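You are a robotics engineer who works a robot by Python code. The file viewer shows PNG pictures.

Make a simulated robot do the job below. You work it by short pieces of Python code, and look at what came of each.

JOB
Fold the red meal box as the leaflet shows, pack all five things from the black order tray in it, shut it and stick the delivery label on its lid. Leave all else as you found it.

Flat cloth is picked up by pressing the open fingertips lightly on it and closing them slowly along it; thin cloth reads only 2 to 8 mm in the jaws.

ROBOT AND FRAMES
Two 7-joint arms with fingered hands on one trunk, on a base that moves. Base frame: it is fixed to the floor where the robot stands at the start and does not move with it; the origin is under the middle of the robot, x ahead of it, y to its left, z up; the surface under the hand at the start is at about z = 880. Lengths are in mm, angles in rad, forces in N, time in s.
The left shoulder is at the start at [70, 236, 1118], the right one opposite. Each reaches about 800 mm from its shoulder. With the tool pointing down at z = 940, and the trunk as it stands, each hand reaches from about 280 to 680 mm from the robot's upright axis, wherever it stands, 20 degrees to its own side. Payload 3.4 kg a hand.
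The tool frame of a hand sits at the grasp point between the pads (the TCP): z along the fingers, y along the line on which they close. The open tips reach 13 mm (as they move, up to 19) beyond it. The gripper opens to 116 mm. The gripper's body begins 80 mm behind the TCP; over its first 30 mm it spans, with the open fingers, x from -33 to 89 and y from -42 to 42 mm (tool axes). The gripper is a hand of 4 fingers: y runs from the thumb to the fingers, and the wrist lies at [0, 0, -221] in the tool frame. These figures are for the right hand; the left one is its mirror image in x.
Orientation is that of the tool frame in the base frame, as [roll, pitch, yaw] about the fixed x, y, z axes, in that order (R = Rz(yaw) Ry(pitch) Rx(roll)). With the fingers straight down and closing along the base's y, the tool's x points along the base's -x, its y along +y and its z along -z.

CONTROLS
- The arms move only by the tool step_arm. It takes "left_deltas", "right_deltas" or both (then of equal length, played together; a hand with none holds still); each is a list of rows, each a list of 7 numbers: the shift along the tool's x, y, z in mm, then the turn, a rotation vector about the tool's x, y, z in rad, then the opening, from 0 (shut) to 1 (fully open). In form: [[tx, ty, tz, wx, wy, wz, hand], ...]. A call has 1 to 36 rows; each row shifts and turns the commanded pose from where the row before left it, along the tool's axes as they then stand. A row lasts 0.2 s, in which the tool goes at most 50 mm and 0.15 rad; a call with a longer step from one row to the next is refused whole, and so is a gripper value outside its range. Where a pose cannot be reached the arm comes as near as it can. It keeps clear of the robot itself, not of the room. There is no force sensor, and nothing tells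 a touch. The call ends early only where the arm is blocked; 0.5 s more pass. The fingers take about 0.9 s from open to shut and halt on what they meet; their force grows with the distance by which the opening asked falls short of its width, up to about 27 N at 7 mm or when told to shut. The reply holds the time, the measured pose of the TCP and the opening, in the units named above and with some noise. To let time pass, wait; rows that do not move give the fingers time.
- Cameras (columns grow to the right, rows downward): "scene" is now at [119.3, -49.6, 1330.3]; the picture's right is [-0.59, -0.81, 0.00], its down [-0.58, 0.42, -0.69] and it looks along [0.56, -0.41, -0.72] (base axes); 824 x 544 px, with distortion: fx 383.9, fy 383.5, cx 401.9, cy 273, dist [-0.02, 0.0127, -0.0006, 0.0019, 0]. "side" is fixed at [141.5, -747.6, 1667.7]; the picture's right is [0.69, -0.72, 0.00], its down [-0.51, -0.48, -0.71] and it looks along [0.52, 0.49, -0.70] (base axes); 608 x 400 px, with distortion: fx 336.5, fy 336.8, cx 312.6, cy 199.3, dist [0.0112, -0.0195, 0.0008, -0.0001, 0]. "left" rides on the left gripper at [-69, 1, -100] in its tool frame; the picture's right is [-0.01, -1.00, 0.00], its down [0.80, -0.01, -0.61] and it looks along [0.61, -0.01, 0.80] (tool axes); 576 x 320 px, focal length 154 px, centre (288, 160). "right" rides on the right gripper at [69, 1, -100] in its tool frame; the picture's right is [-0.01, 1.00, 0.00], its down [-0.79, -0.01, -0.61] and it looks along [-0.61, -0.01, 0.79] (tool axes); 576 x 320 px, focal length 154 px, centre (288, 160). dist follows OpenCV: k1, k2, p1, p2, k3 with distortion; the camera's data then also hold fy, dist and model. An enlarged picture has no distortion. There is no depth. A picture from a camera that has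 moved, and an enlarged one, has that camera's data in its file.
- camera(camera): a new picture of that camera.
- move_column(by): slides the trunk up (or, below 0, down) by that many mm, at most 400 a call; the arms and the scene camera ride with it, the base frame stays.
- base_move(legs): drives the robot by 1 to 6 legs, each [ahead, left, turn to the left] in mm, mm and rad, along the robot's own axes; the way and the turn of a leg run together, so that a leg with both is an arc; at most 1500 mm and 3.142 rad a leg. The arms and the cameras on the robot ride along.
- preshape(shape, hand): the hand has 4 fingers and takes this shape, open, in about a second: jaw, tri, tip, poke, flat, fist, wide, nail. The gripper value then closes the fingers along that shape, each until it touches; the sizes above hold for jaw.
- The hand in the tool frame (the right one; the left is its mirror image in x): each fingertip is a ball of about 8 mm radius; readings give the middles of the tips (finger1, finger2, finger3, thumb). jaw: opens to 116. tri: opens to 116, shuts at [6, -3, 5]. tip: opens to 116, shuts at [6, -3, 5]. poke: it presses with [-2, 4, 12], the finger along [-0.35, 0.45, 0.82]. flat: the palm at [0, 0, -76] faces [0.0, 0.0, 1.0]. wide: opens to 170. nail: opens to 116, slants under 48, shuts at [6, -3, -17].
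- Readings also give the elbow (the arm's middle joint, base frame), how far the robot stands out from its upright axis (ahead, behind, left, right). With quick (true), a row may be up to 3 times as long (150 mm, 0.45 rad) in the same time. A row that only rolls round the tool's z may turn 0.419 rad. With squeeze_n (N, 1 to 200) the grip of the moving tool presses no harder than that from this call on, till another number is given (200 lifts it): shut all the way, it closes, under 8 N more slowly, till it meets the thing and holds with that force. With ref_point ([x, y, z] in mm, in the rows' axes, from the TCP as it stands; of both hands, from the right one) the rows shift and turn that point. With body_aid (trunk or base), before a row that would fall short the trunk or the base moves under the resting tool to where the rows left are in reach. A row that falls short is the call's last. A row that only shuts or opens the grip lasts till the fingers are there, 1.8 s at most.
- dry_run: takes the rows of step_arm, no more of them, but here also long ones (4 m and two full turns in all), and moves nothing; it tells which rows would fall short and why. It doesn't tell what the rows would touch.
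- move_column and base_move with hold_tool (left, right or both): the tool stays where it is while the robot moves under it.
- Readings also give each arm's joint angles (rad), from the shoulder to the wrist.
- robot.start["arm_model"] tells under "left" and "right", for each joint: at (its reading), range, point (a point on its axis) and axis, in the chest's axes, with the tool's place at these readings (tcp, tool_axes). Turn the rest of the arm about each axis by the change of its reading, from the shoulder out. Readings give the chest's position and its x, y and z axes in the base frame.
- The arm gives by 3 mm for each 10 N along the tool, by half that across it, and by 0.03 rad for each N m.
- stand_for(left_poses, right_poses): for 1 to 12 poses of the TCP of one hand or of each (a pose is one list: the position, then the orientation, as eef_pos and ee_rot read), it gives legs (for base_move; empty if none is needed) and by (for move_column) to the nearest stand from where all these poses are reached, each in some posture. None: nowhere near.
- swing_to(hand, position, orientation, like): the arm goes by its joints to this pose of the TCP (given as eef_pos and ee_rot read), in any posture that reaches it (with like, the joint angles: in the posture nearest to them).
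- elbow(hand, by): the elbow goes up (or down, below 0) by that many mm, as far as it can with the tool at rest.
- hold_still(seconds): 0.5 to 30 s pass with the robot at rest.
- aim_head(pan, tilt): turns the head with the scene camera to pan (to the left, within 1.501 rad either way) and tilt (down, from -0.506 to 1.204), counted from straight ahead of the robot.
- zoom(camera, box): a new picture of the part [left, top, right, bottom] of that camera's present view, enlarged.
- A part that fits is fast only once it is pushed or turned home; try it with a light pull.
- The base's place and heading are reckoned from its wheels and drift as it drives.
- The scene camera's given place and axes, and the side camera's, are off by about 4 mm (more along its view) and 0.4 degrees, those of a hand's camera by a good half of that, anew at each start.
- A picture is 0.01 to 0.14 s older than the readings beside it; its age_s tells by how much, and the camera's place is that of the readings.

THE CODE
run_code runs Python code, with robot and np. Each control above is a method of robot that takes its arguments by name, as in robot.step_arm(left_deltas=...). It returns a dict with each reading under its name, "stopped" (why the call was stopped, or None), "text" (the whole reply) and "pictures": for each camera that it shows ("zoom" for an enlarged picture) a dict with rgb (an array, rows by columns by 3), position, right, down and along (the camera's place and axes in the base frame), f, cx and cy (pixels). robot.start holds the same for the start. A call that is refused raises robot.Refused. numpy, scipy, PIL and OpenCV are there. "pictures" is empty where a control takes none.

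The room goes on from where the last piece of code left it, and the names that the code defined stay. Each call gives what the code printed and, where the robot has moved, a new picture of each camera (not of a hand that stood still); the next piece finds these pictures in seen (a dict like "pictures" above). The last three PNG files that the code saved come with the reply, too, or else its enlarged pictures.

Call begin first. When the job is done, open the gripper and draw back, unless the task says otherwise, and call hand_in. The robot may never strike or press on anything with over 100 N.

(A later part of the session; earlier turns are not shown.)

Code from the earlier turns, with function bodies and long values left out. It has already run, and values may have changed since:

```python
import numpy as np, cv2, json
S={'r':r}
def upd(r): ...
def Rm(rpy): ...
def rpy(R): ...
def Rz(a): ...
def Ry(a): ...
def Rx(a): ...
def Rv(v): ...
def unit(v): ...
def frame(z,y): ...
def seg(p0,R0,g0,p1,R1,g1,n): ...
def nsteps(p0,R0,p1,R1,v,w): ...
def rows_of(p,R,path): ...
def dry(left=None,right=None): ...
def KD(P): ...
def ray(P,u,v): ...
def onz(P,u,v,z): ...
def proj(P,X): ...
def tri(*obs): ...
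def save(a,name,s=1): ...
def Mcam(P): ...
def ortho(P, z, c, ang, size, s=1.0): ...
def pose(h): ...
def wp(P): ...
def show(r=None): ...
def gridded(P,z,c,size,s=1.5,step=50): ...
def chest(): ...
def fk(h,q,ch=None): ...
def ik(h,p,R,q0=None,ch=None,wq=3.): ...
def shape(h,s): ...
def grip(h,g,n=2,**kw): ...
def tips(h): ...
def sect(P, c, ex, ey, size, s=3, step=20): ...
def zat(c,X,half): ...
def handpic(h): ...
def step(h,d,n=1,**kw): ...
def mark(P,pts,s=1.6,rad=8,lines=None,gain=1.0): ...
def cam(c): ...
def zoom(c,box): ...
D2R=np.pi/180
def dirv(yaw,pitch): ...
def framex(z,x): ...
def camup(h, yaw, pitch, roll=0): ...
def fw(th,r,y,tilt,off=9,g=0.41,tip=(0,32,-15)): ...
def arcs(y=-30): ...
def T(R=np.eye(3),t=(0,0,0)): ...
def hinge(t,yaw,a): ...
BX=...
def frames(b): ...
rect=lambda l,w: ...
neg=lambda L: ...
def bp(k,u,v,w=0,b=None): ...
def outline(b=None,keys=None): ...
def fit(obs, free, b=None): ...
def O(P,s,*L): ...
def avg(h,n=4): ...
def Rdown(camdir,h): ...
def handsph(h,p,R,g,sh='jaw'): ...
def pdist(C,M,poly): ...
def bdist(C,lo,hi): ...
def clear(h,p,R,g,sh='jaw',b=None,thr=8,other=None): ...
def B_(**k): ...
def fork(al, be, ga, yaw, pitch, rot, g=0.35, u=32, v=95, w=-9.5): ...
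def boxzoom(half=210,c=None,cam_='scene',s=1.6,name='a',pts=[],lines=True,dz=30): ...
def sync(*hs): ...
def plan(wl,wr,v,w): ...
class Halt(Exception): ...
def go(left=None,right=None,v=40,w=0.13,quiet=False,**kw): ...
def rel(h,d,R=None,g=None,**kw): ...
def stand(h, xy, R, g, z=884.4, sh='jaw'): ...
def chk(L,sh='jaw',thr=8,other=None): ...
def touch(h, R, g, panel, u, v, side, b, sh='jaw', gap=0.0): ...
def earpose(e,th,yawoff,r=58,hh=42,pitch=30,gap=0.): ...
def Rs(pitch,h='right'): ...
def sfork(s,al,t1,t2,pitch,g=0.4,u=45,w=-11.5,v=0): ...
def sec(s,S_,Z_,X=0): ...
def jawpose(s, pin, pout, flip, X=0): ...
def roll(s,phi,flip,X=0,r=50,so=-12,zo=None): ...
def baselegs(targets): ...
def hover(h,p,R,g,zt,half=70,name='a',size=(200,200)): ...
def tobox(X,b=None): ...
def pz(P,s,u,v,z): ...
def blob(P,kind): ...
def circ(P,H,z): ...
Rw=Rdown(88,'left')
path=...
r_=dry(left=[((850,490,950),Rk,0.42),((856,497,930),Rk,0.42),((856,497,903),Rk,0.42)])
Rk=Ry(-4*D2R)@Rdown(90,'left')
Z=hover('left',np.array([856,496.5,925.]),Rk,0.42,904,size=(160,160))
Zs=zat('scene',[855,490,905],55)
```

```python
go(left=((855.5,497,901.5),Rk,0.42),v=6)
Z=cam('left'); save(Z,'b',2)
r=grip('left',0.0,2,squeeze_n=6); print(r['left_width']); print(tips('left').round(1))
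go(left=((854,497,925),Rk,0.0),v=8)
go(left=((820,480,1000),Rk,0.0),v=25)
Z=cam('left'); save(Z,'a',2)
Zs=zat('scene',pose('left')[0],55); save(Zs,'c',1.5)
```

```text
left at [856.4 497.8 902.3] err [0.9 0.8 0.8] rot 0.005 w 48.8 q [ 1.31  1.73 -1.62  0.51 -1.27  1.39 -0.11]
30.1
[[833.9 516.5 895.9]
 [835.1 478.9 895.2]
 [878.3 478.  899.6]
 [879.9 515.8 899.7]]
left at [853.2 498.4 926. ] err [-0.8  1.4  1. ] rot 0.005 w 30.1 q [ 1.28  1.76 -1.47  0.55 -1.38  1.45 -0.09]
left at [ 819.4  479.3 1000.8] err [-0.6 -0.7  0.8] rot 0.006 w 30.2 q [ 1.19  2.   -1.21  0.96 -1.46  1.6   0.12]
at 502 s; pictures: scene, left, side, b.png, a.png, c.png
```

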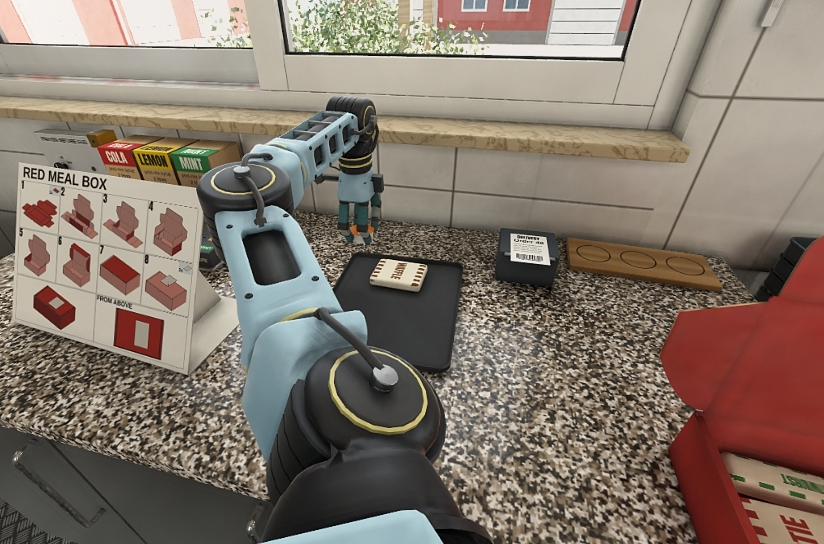

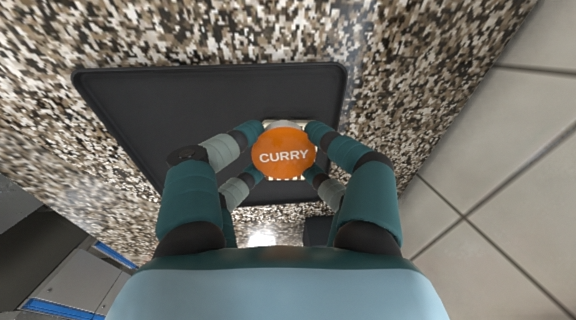

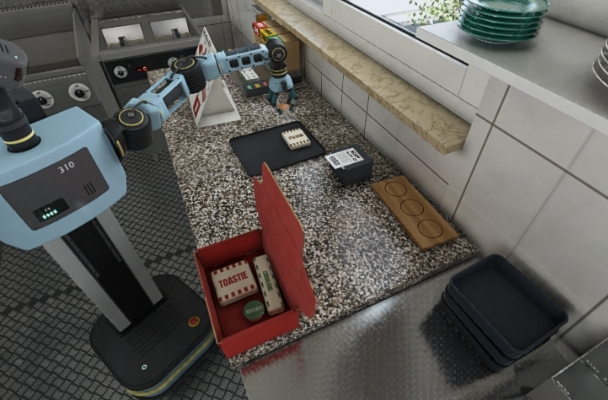

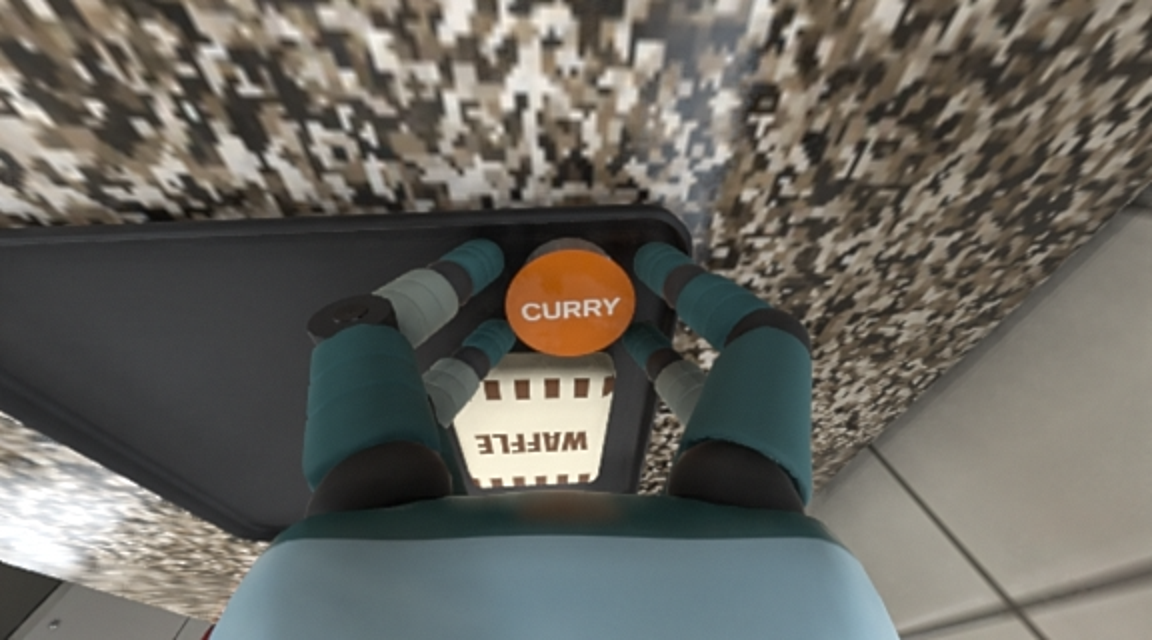

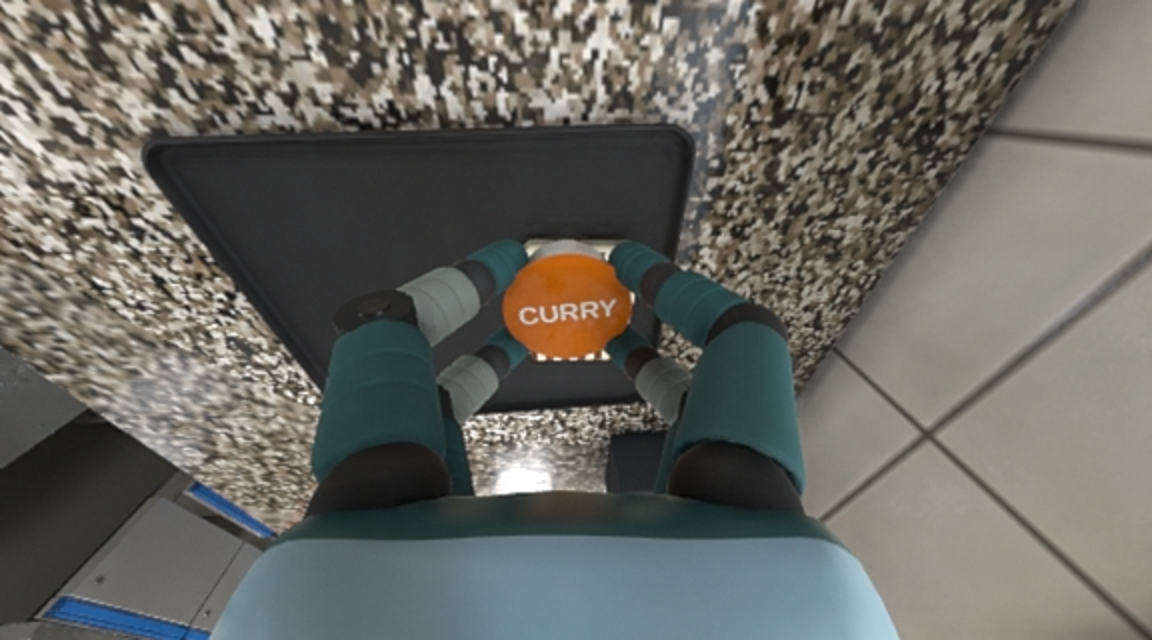

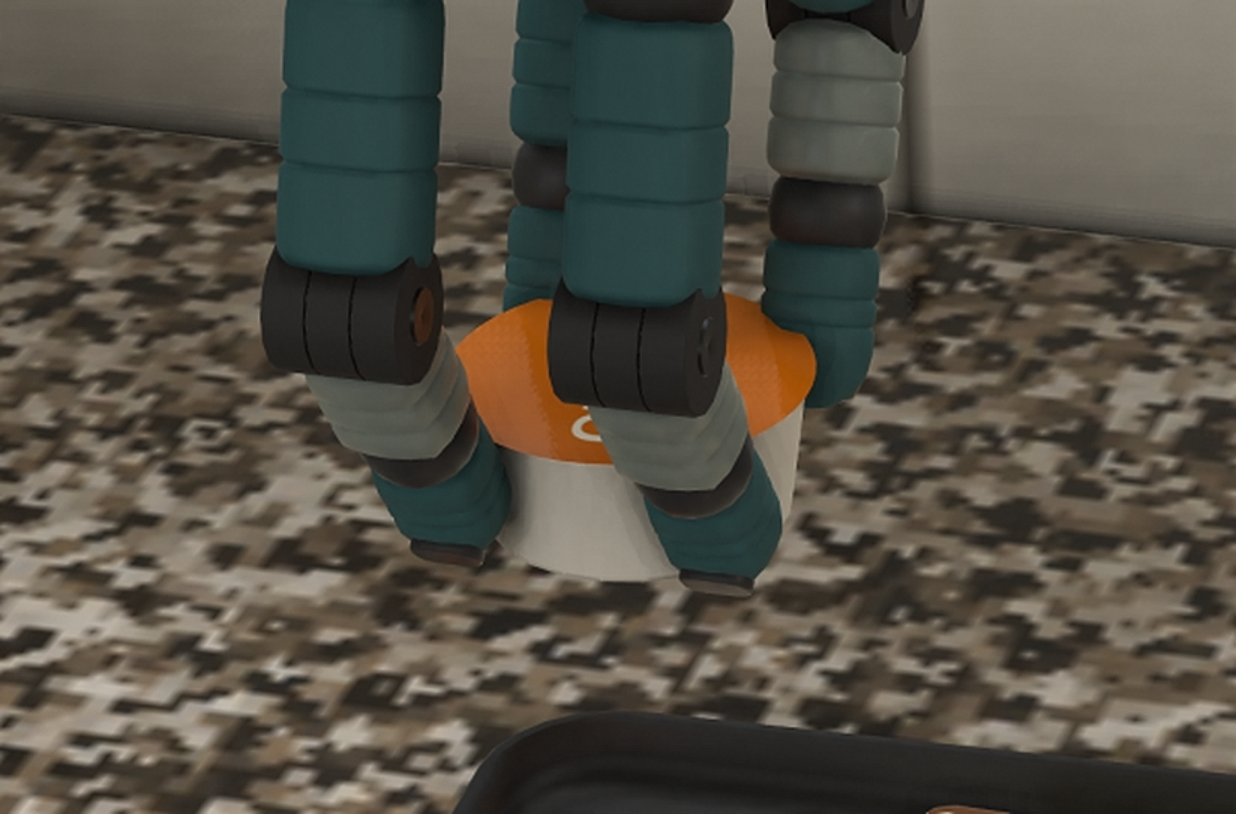

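```python
upd(robot.aim_head(pan=0.25,tilt=0.8))
Rk0=Rz(-91*D2R)@Rk
path=[((700,330,1015),Rz(-30*D2R)@Rk,0.0),((610,215,1015),Rz(-60*D2R)@Rk,0.0),((430,70,1015),Rk0,0.0),((405,-80,1012),Rk0,0.0),((394,-228,1000),Rk0,0.0)]
for p in [(390,-230,901),(390,-230,930),(390,-234,901)]: print(clear('left',np.array(p,float),Rk0,0.42,thr=20))
r_=dry(left=path+[((392,-230,900),Rk0,0)])
if 'every row' in r_['text']:
    go(left=path,v=40)
    go(left=((393,-230,940),Rk0,0.0),v=20)
    Z=cam('left'); save(gridded(Z,904,[420,-220],(240,200),4,20),'a')
    ZA=boxzoom(160,name='b')
    ZS=boxzoom(110,c=[400,-250,920],cam_='side',name='c',lines=False)
```

```text
base:tip++ 2, F:bracket 14, eFR:fin+- 16, sR:fin-- 16, tR:fin-- 15, iR:fin-- 10, granite:tip++ 4
F:tip++ 17, eFR:fin+- 19, sR:fin-- 19, tR:fin-- 13, iR:fin-- 13
base:tip++ 2, F:bracket 14, eFR:fin+- 12, sR:fin-- 12, tR:fin-- 12, iR:fin-- 6, granite:tip++ 4
every row is in reach
left fingertips at the last pose, as now bent (base frame): [[316.0, -329.0, 894.0], [280.0, -317.0, 894.0], [265.0, -358.0, 897.0], [300.0, -372.0, 897.0]]
left at [ 390.7 -226.5 1001.1] err [-3.3  1.5  1.1] rot 0.009 w 29.5 q [ 1.59  0.28 -1.34  1.06 -1.7   1.72  0.3 ]
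left at [ 390.2 -229.6  940.6] err [-2.8  0.4  0.6] rot 0.009 w 29.6 q [ 1.49  0.29 -1.38  1.08 -1.74  1.61  0.3 ]
at 511 s; pictures: scene, left, side, a.png, b.png, c.png
```

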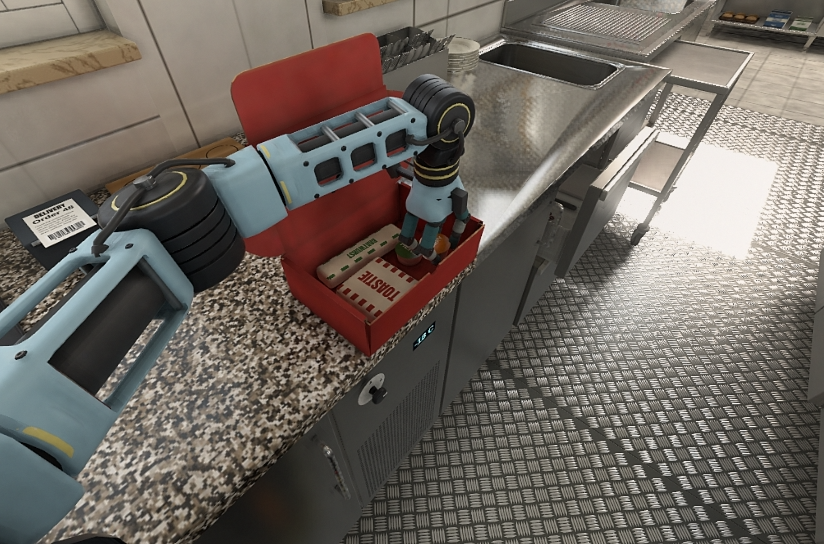

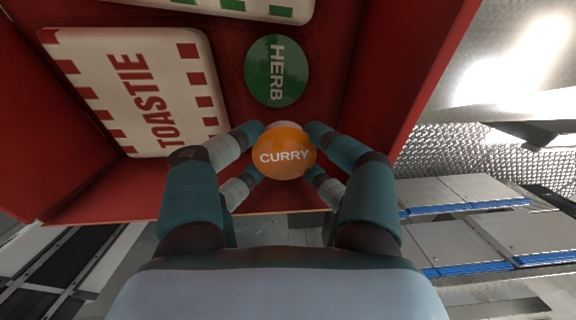

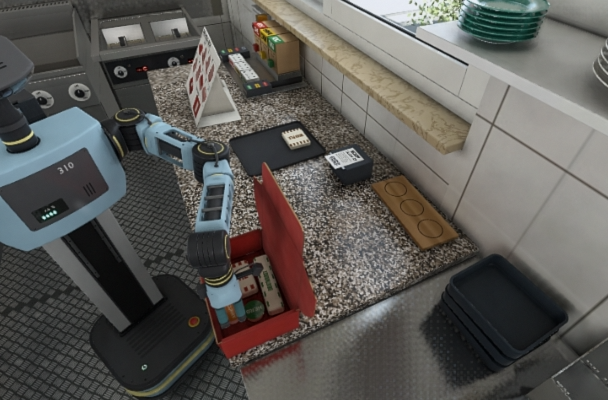

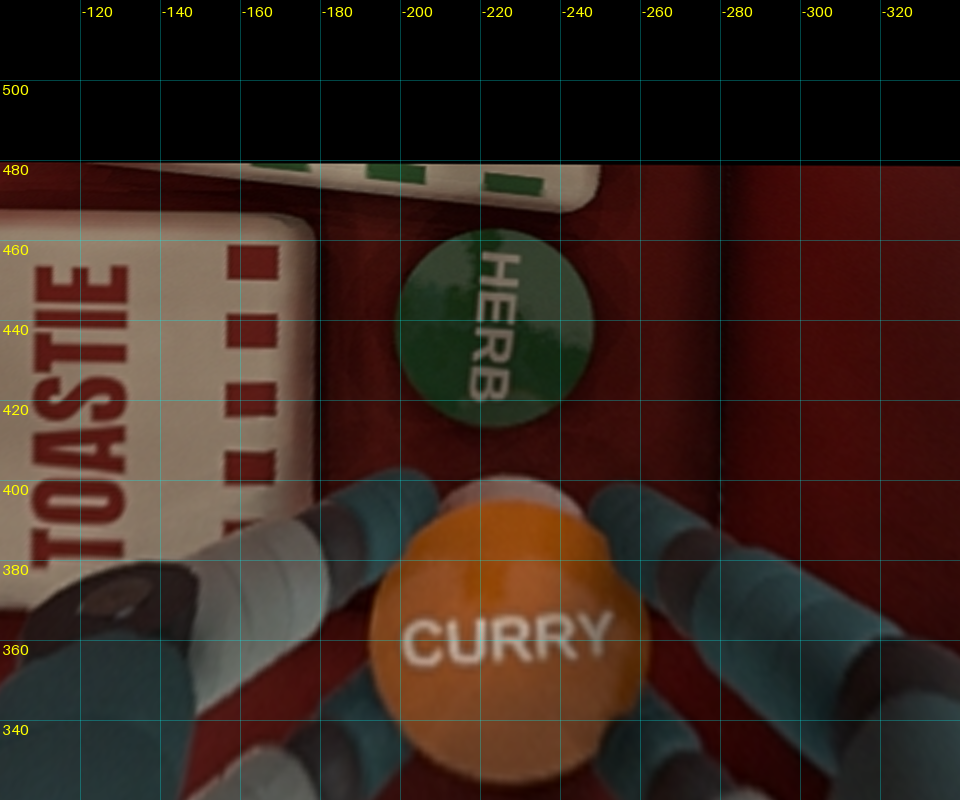

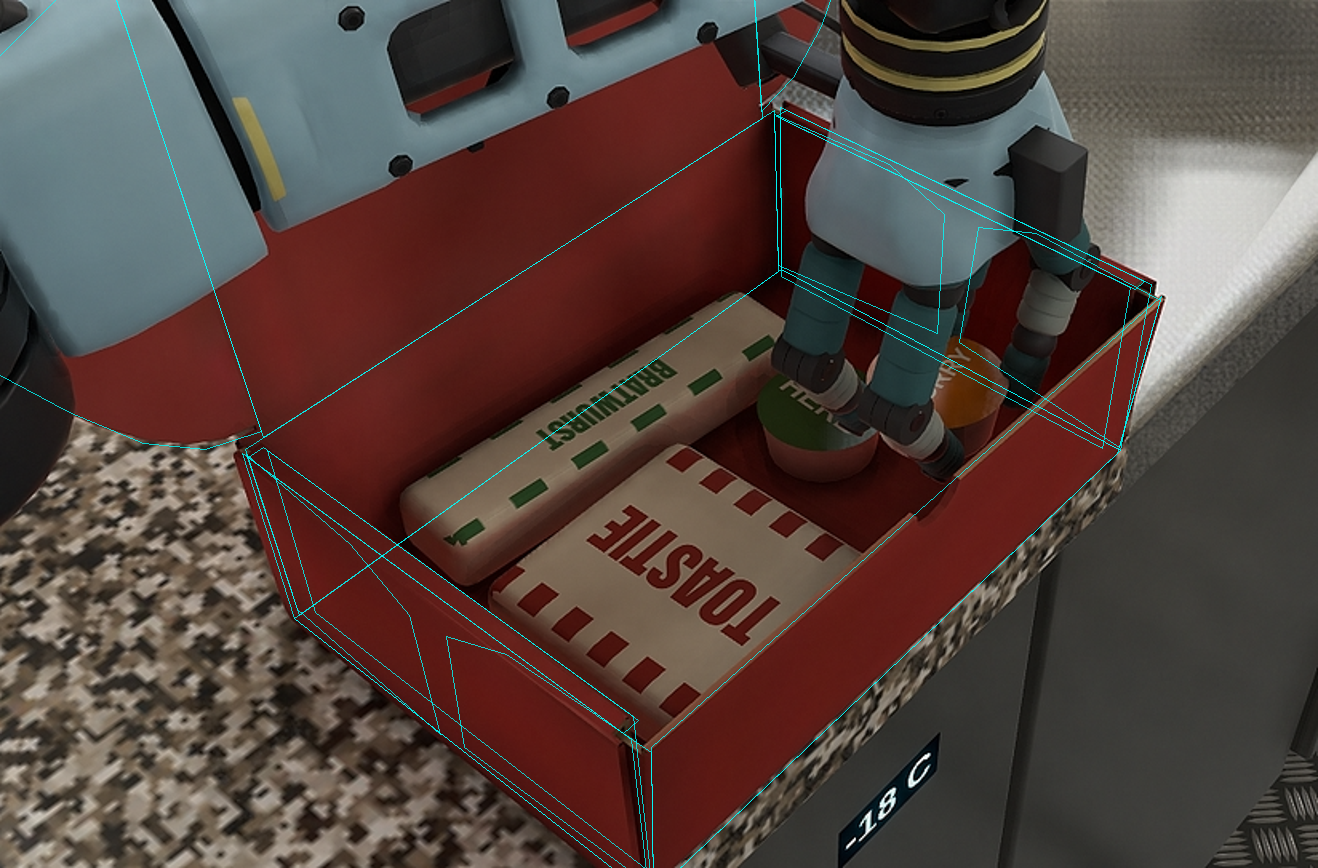

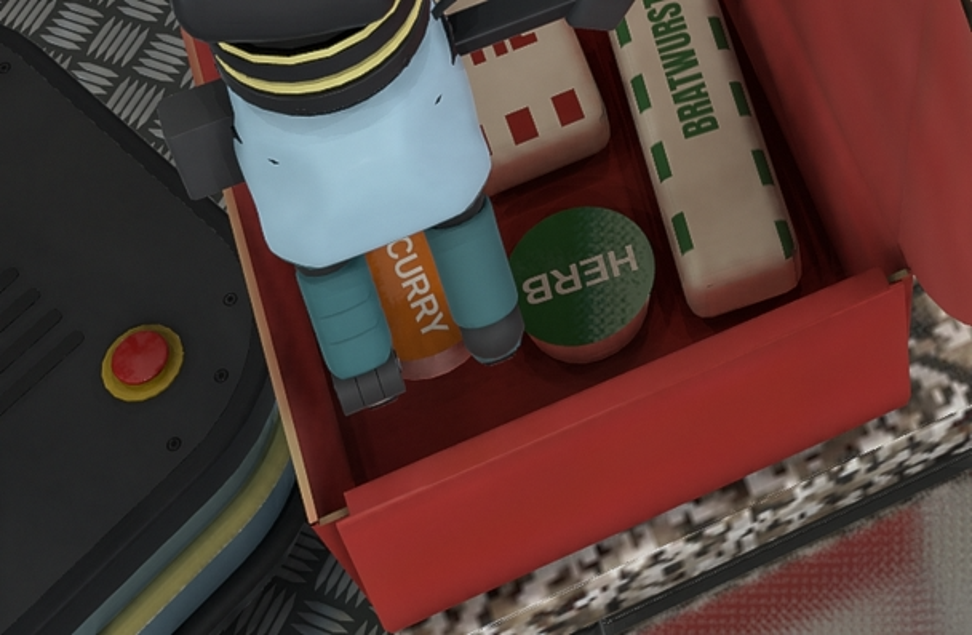

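```python
go(left=((389,-232.5,920),Rk0,0.0),v=12)
go(left=((389,-232.5,901.5),Rk0,0.0),v=6)
Z=cam('left'); save(Z,'c',2)
go(left=((393,-232.5,901),Rk0,0.0),v=3)
r=grip('left',0.42,3); print(r['left_width'])
go(left=((393,-232,930),Rk0,0.42),v=10)
go(left=[((398,-222,990),Rk0,0.45),((415,-180,1015),Rdown(0,'left'),0.8)],v=25)
Z=cam('left'); save(gridded(Z,906,[BX['x'],BX['y']],(320,240),3,20),'a')
ZS=boxzoom(150,cam_='side',name='b',lines=False)
```

```text
left at [ 385.2 -231.1  919.9] err [-3.8  1.4 -0.1] rot 0.009 w 28.8 q [ 1.46  0.28 -1.4   1.07 -1.76  1.58  0.31]
left at [ 386.6 -231.1  900.9] err [-2.4  1.4 -0.6] rot 0.009 w 29.0 q [ 1.43  0.28 -1.41  1.07 -1.77  1.54  0.3 ]
left at [ 388.7 -230.   901.1] err [-4.3  2.5  0.1] rot 0.008 w 28.4 q [ 1.43  0.28 -1.41  1.06 -1.77  1.54  0.3 ]
49.2
left at [ 389.  -230.3  928.7] err [-4.   1.7 -1.3] rot 0.008 w 49.2 q [ 1.48  0.29 -1.39  1.07 -1.74  1.59  0.3 ]
left at [ 410.8 -178.3 1015.4] err [-4.2  1.7  0.4] rot 0.009 w 92.5 q [ 1.6   0.42 -1.32  1.24 -1.63  1.83  0.36]
at 519 s; pictures: scene, left, side, c.png, a.png, b.png
```

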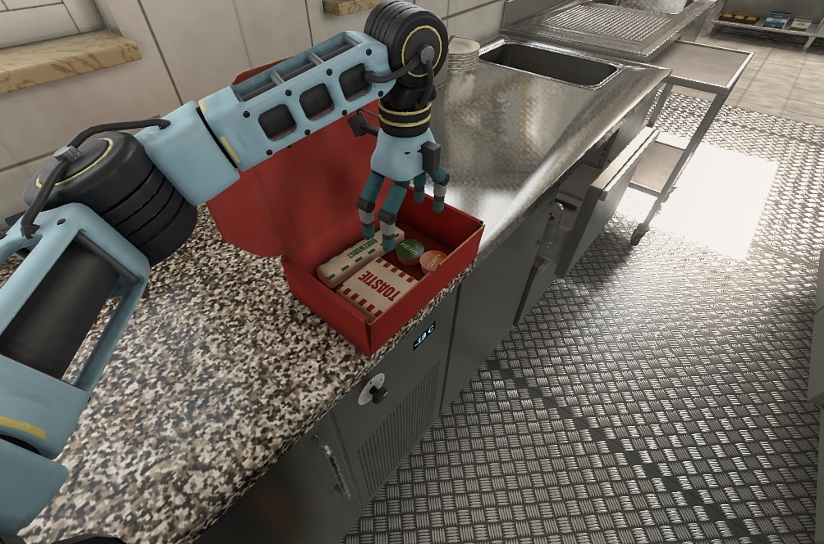

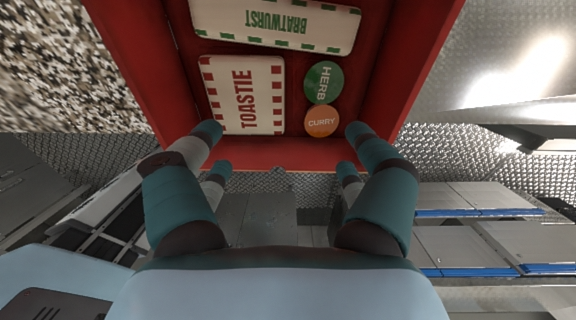

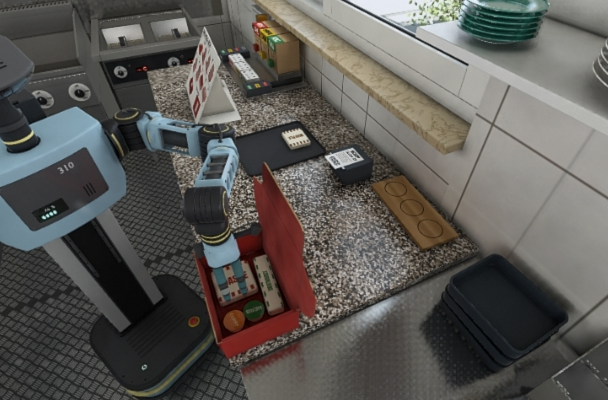

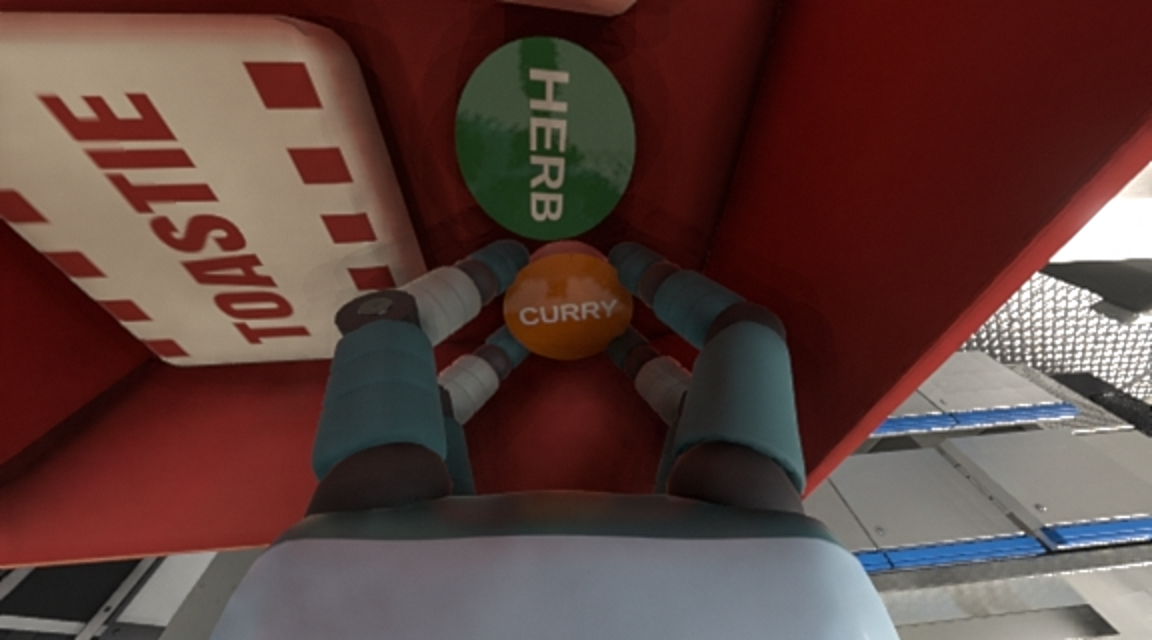

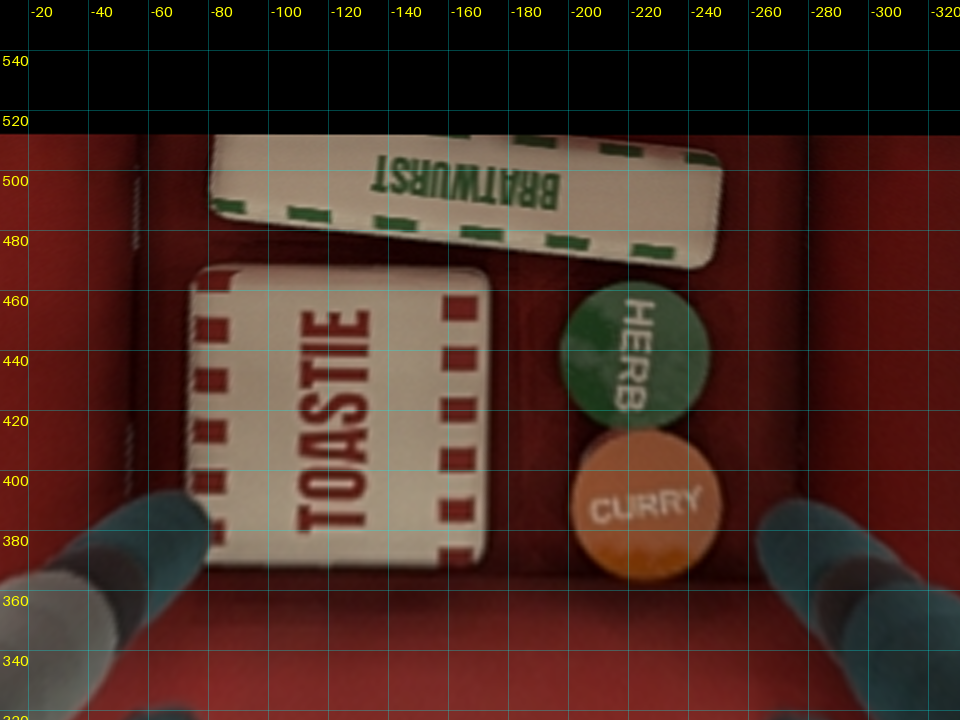

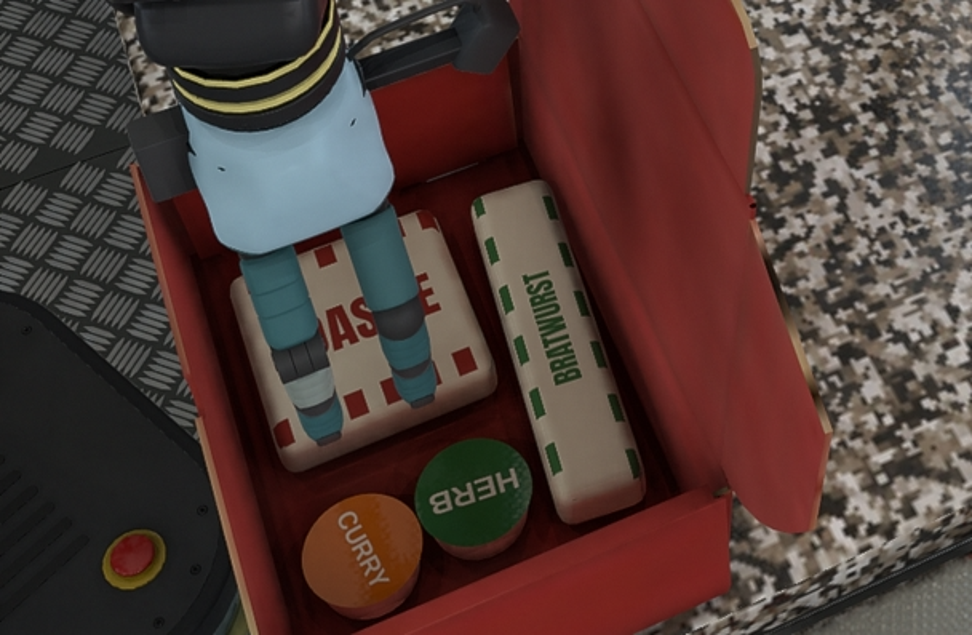

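```python
Rw=Rdown(87.7,'left')
path=[((418,-60,1015),Rdown(0,'left'),0.8),((430,70,1015),Rdown(0,'left'),0.8),((610,215,1015),Rdown(45,'left'),0.8),((800,400,1000),Rw,0.84)]
go(left=path,v=45,w=0.14)
Z=hover('left',np.array([833,409,935.]),Rw,0.84,904,size=(180,180)); print(tips('left').round(1))
```

```text
left at [799.5 401.2 998.1] err [-0.5  1.2 -1.9] rot 0.003 w 97.7 q [ 1.38  1.93 -1.22  1.16 -1.58  1.76  0.33]
left at [831.2 408.  936.7] err [-1.8 -1.   1.7] rot 0.005 w 97.7 q [ 1.35  1.81 -1.39  0.93 -1.5   1.57  0.2 ]
[[776.3 429.  932.2]
 [772.6 392.  932.1]
 [887.1 386.3 931.5]
 [889.  423.4 931.8]]
at 525 s; pictures: scene, left, side, a.png
```

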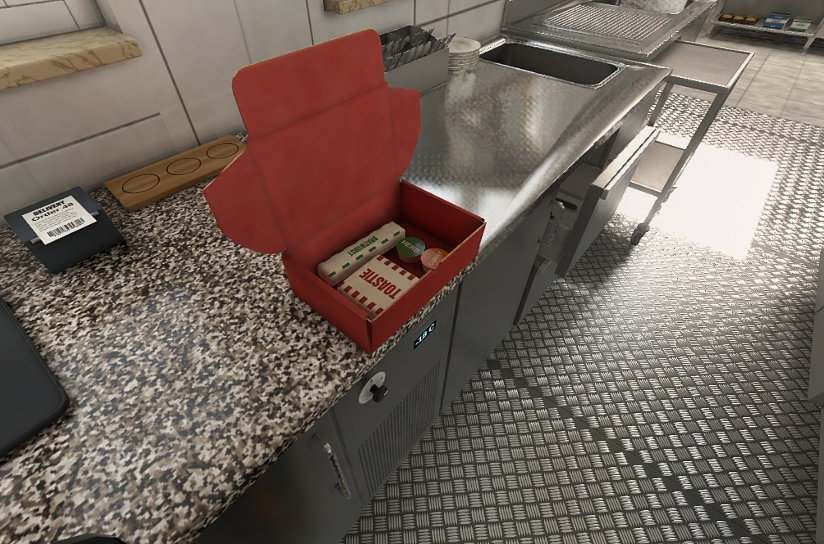

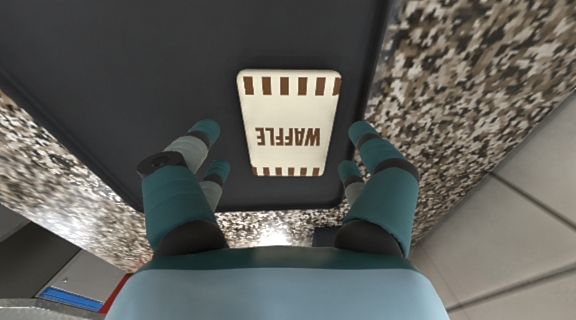

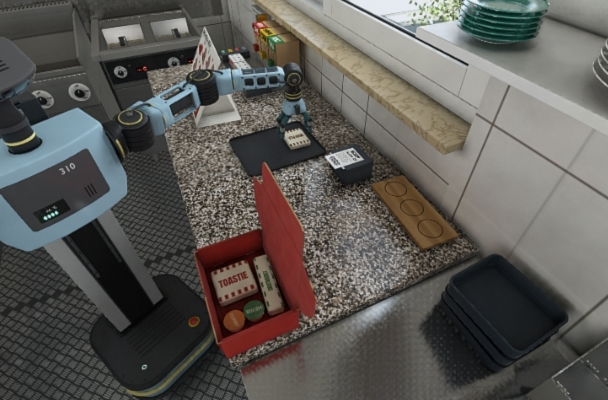

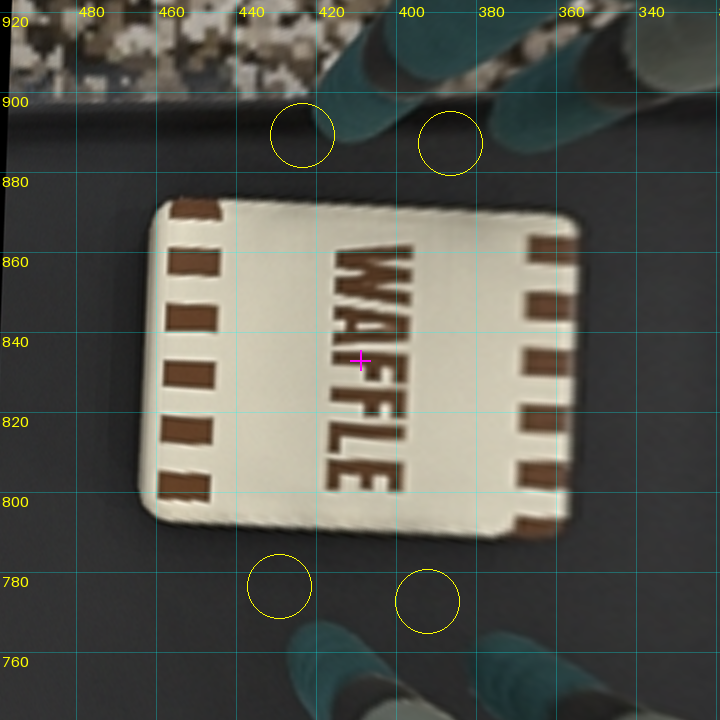

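```python
go(left=((833.5,409.5,920),Rw,0.8),v=12)
go(left=((833.5,409.5,901),Rw,0.8),v=7)
r=grip('left',0.0,2,squeeze_n=10); print(r['left_width']); print(tips('left').round(1)); print(pose('left')[0].round(1))
go(left=((833,409.5,925),Rw,0.0),v=8)
go(left=((800,400,1010),Rw,0.0),v=30)
Z=cam('left'); save(Z,'a',2)
print(S['r']['left_width'])
```

```text
left at [832.8 409.1 919.4] err [-0.7 -0.4 -0.6] rot 0.003 w 91.7 q [ 1.34  1.8  -1.45  0.92 -1.46  1.52  0.2 ]
left at [832.3 409.4 902.2] err [-1.2 -0.1  1.2] rot 0.003 w 92.0 q [ 1.32  1.8  -1.51  0.92 -1.41  1.46  0.19]
79.8
[[785.2 430.6 897.2]
 [783.6 392.3 897. ]
 [879.4 387.2 897.2]
 [881.7 424.9 897.6]]
[832.4 409.  902.1]
left at [832.9 409.2 924.8] err [-0.1 -0.3 -0.2] rot 0.003 w 79.8 q [ 1.32  1.81 -1.42  0.93 -1.47  1.53  0.2 ]
left at [ 799.7  400.9 1011. ] err [-0.3  0.9  1. ] rot 0.003 w 79.8 q [ 1.37  1.92 -1.18  1.15 -1.59  1.78  0.32]
79.8
at 531 s; pictures: scene, left, side, a.png
```

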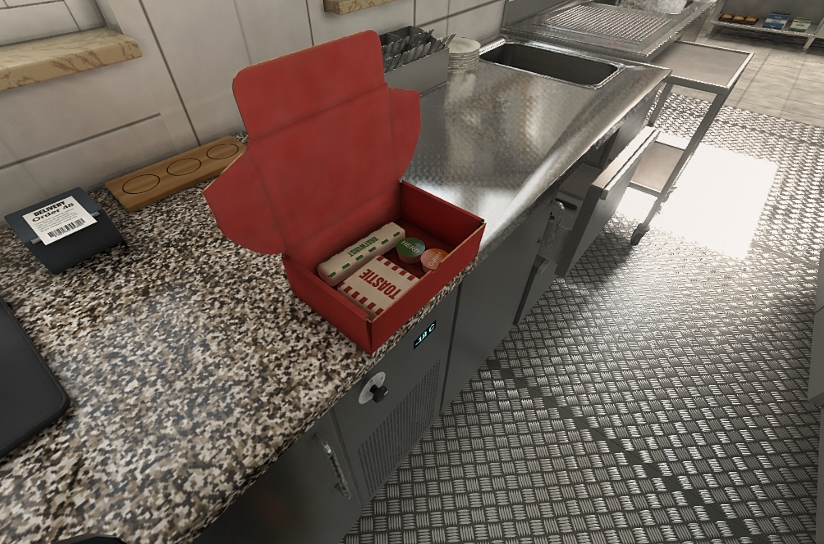

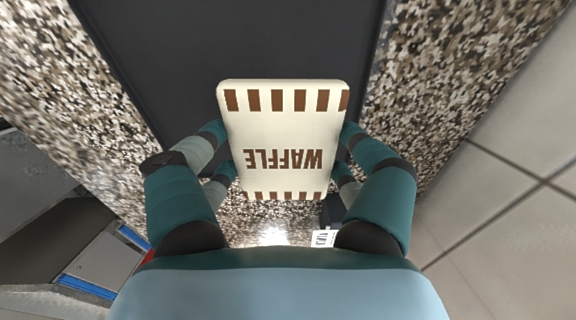

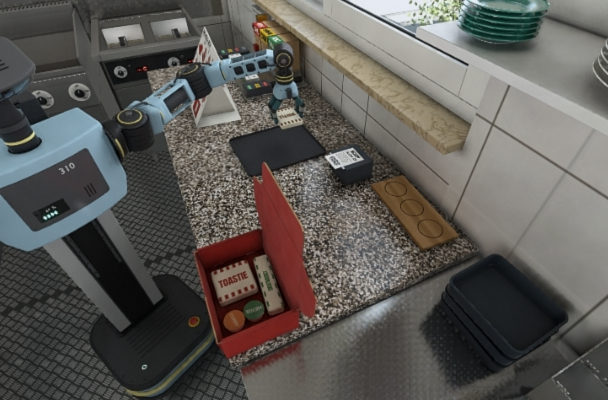

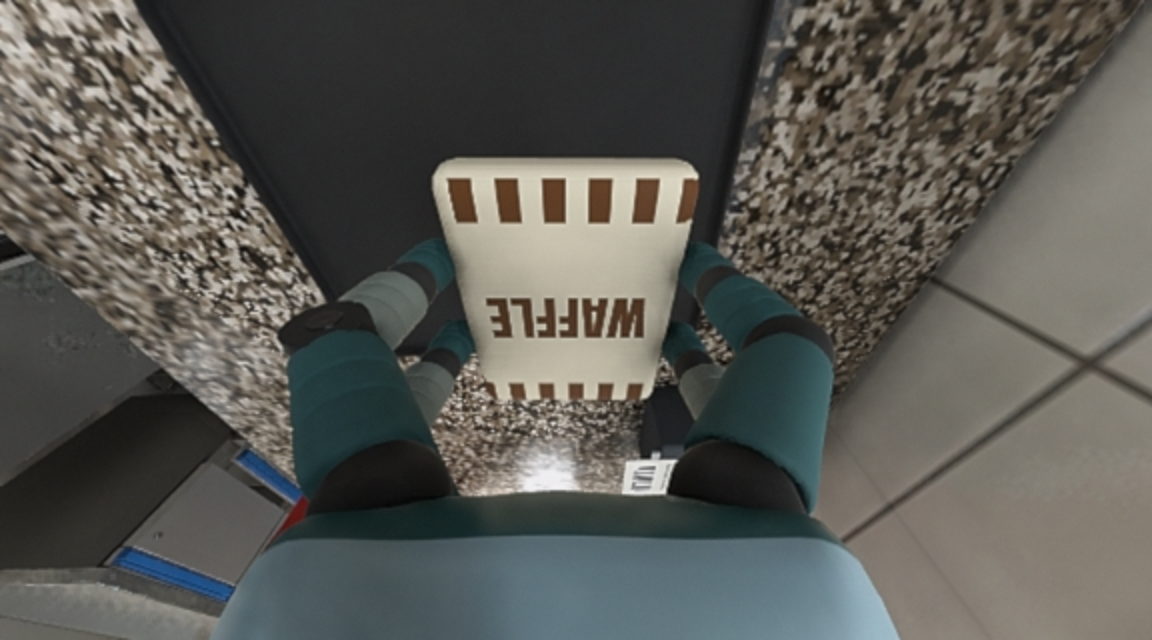

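```python
R0=Rdown(-1.5,'left')
path=[((610,215,1015),Rdown(40,'left'),0.0),((430,70,1015),R0,0.0),((418,-60,1015),R0,0.0),((424,-128,1000),R0,0.0)]
print(clear('left',np.array([421,-126,926.]),R0,0.84,thr=20))
go(left=path,v=40)
go(left=((424,-128,950),R0,0.0),v=20)
Z=cam('left'); save(gridded(Z,910,[440,-140],(240,200),4,20),'a')
ZS=boxzoom(130,cam_='side',name='c',lines=False)
ZA=boxzoom(160,name='b')
```

```text
lid:cam 18, tL:fin++ 20, iL:tip++ 17
left at [ 420.9 -128.5  999.6] err [-3.1 -0.5 -0.4] rot 0.004 w 79.0 q [ 1.56  0.63 -1.32  1.55 -1.59  1.82  0.44]
left at [ 421.6 -126.8  948.5] err [-2.4  1.2 -1.5] rot 0.005 w 79.0 q [ 1.47  0.65 -1.36  1.58 -1.65  1.72  0.44]
at 537 s; pictures: scene, left, side, a.png, c.png, b.png
```

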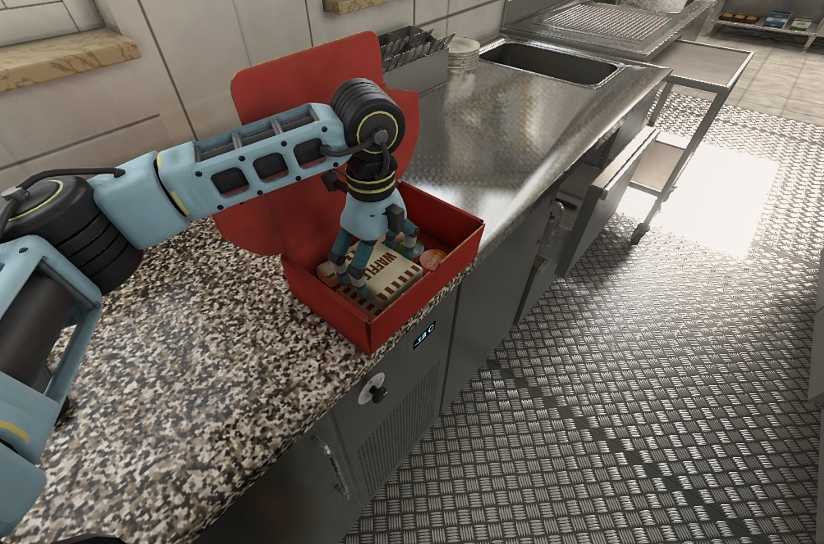

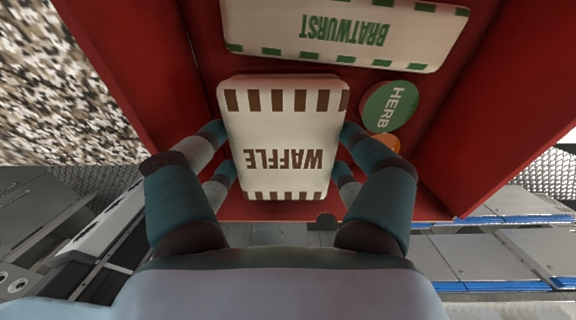

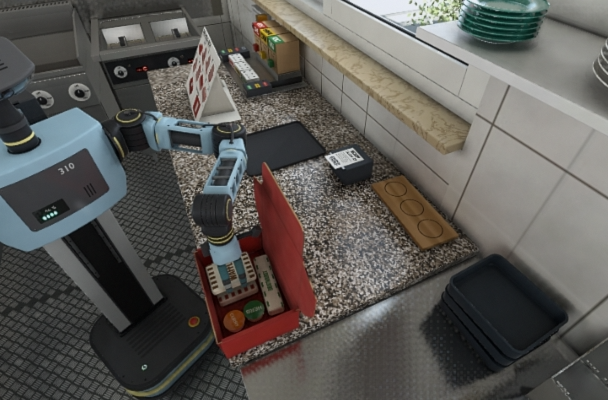

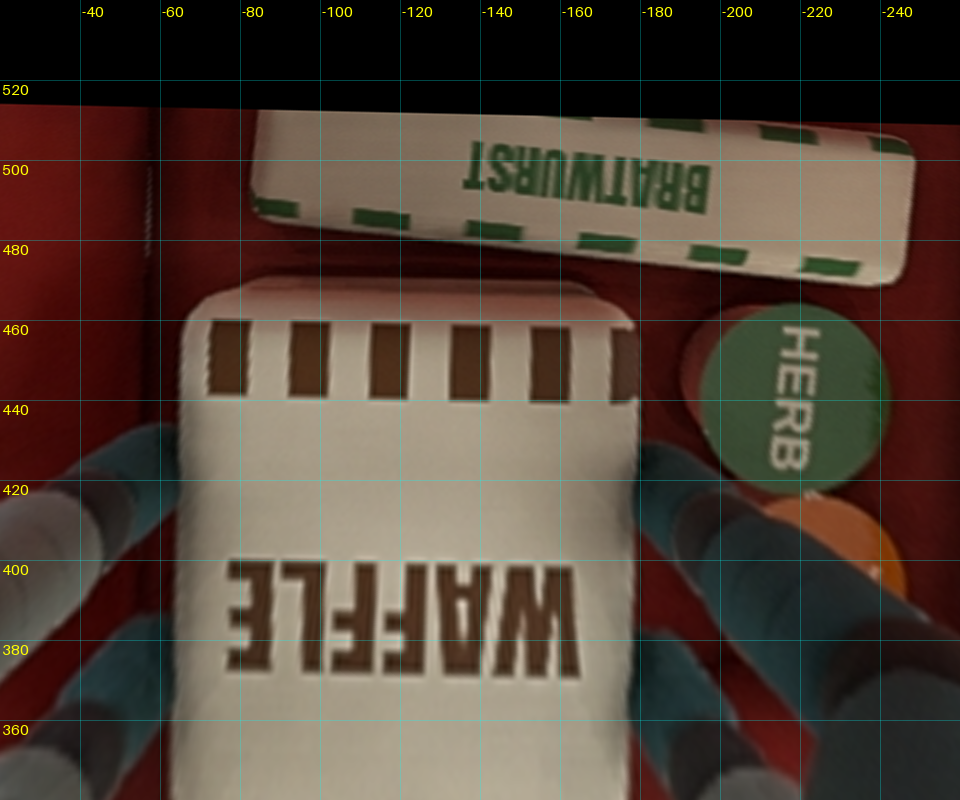

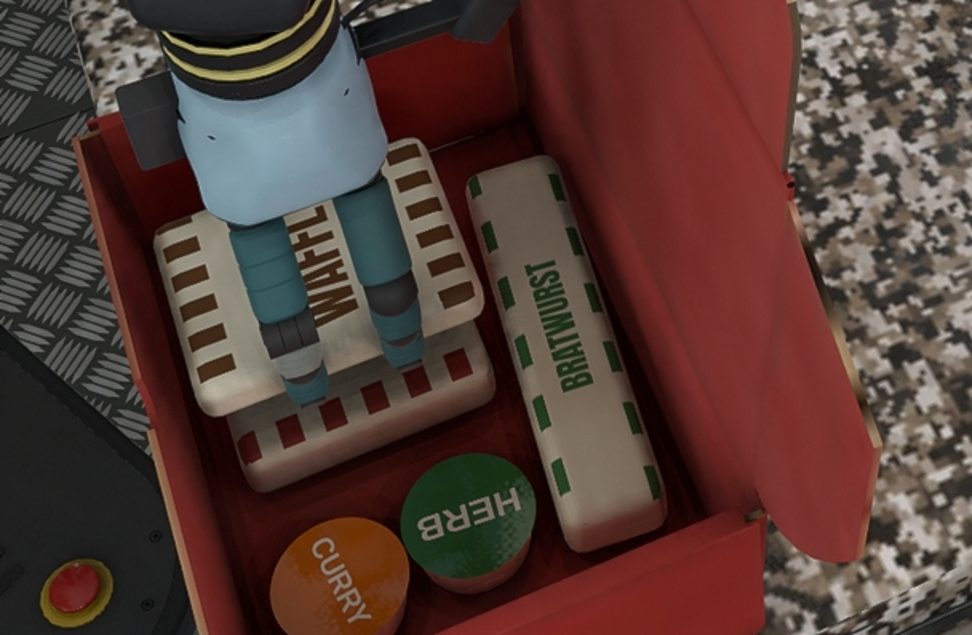

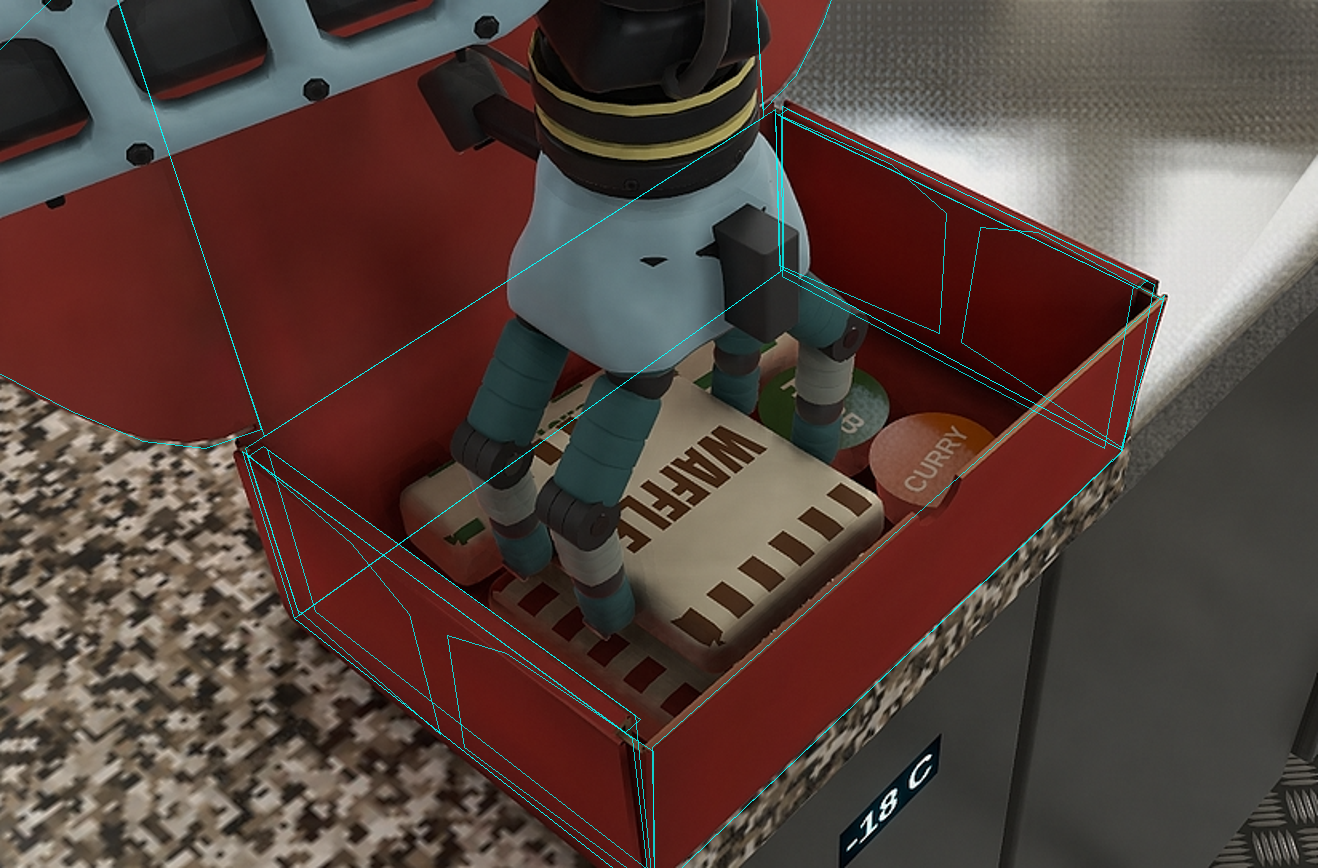

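```python
go(left=((427,-128,935),R0,0.0),v=10)
go(left=((427,-128,926),R0,0.0),v=4)
r=grip('left',0.84,3); print(r['left_width'])
go(left=((426,-128,960),R0,0.84),v=15)
go(left=((420,-150,1040),R0,1.0),v=30)
Z=cam('left'); save(Z,'a',2)
go(left=[((420,-60,1040),R0,1.0),((440,90,1040),R0,1.0)],v=40)
ZS=boxzoom(150,cam_='side',name='c',lines=False)
ZA=boxzoom(160,name='b',lines=False)
```

```text
left at [ 424.9 -127.5  936.3] err [-2.1  0.5  1.3] rot 0.004 w 79.0 q [ 1.45  0.66 -1.37  1.58 -1.67  1.7   0.43]
left at [ 424.4 -126.4  926.2] err [-2.6  1.6  0.2] rot 0.005 w 79.0 q [ 1.44  0.66 -1.38  1.57 -1.68  1.68  0.42]
96.9
left at [ 423.2 -126.8  959.2] err [-2.8  1.2 -0.8] rot 0.004 w 96.9 q [ 1.49  0.65 -1.35  1.57 -1.64  1.74  0.43]
left at [ 416.2 -148.  1039.6] err [-3.8  2.  -0.4] rot 0.005 w 115.2 q [ 1.7   0.53 -1.39  1.38 -1.51  1.83  0.39]
left at [ 439.5   93.1 1041.5] err [-0.5  3.1  1.5] rot 0.004 w 115.2 q [ 1.73  1.39 -1.29  2.35 -1.24  1.86  0.54]
at 545 s; pictures: scene, left, side, a.png, c.png, b.png
```

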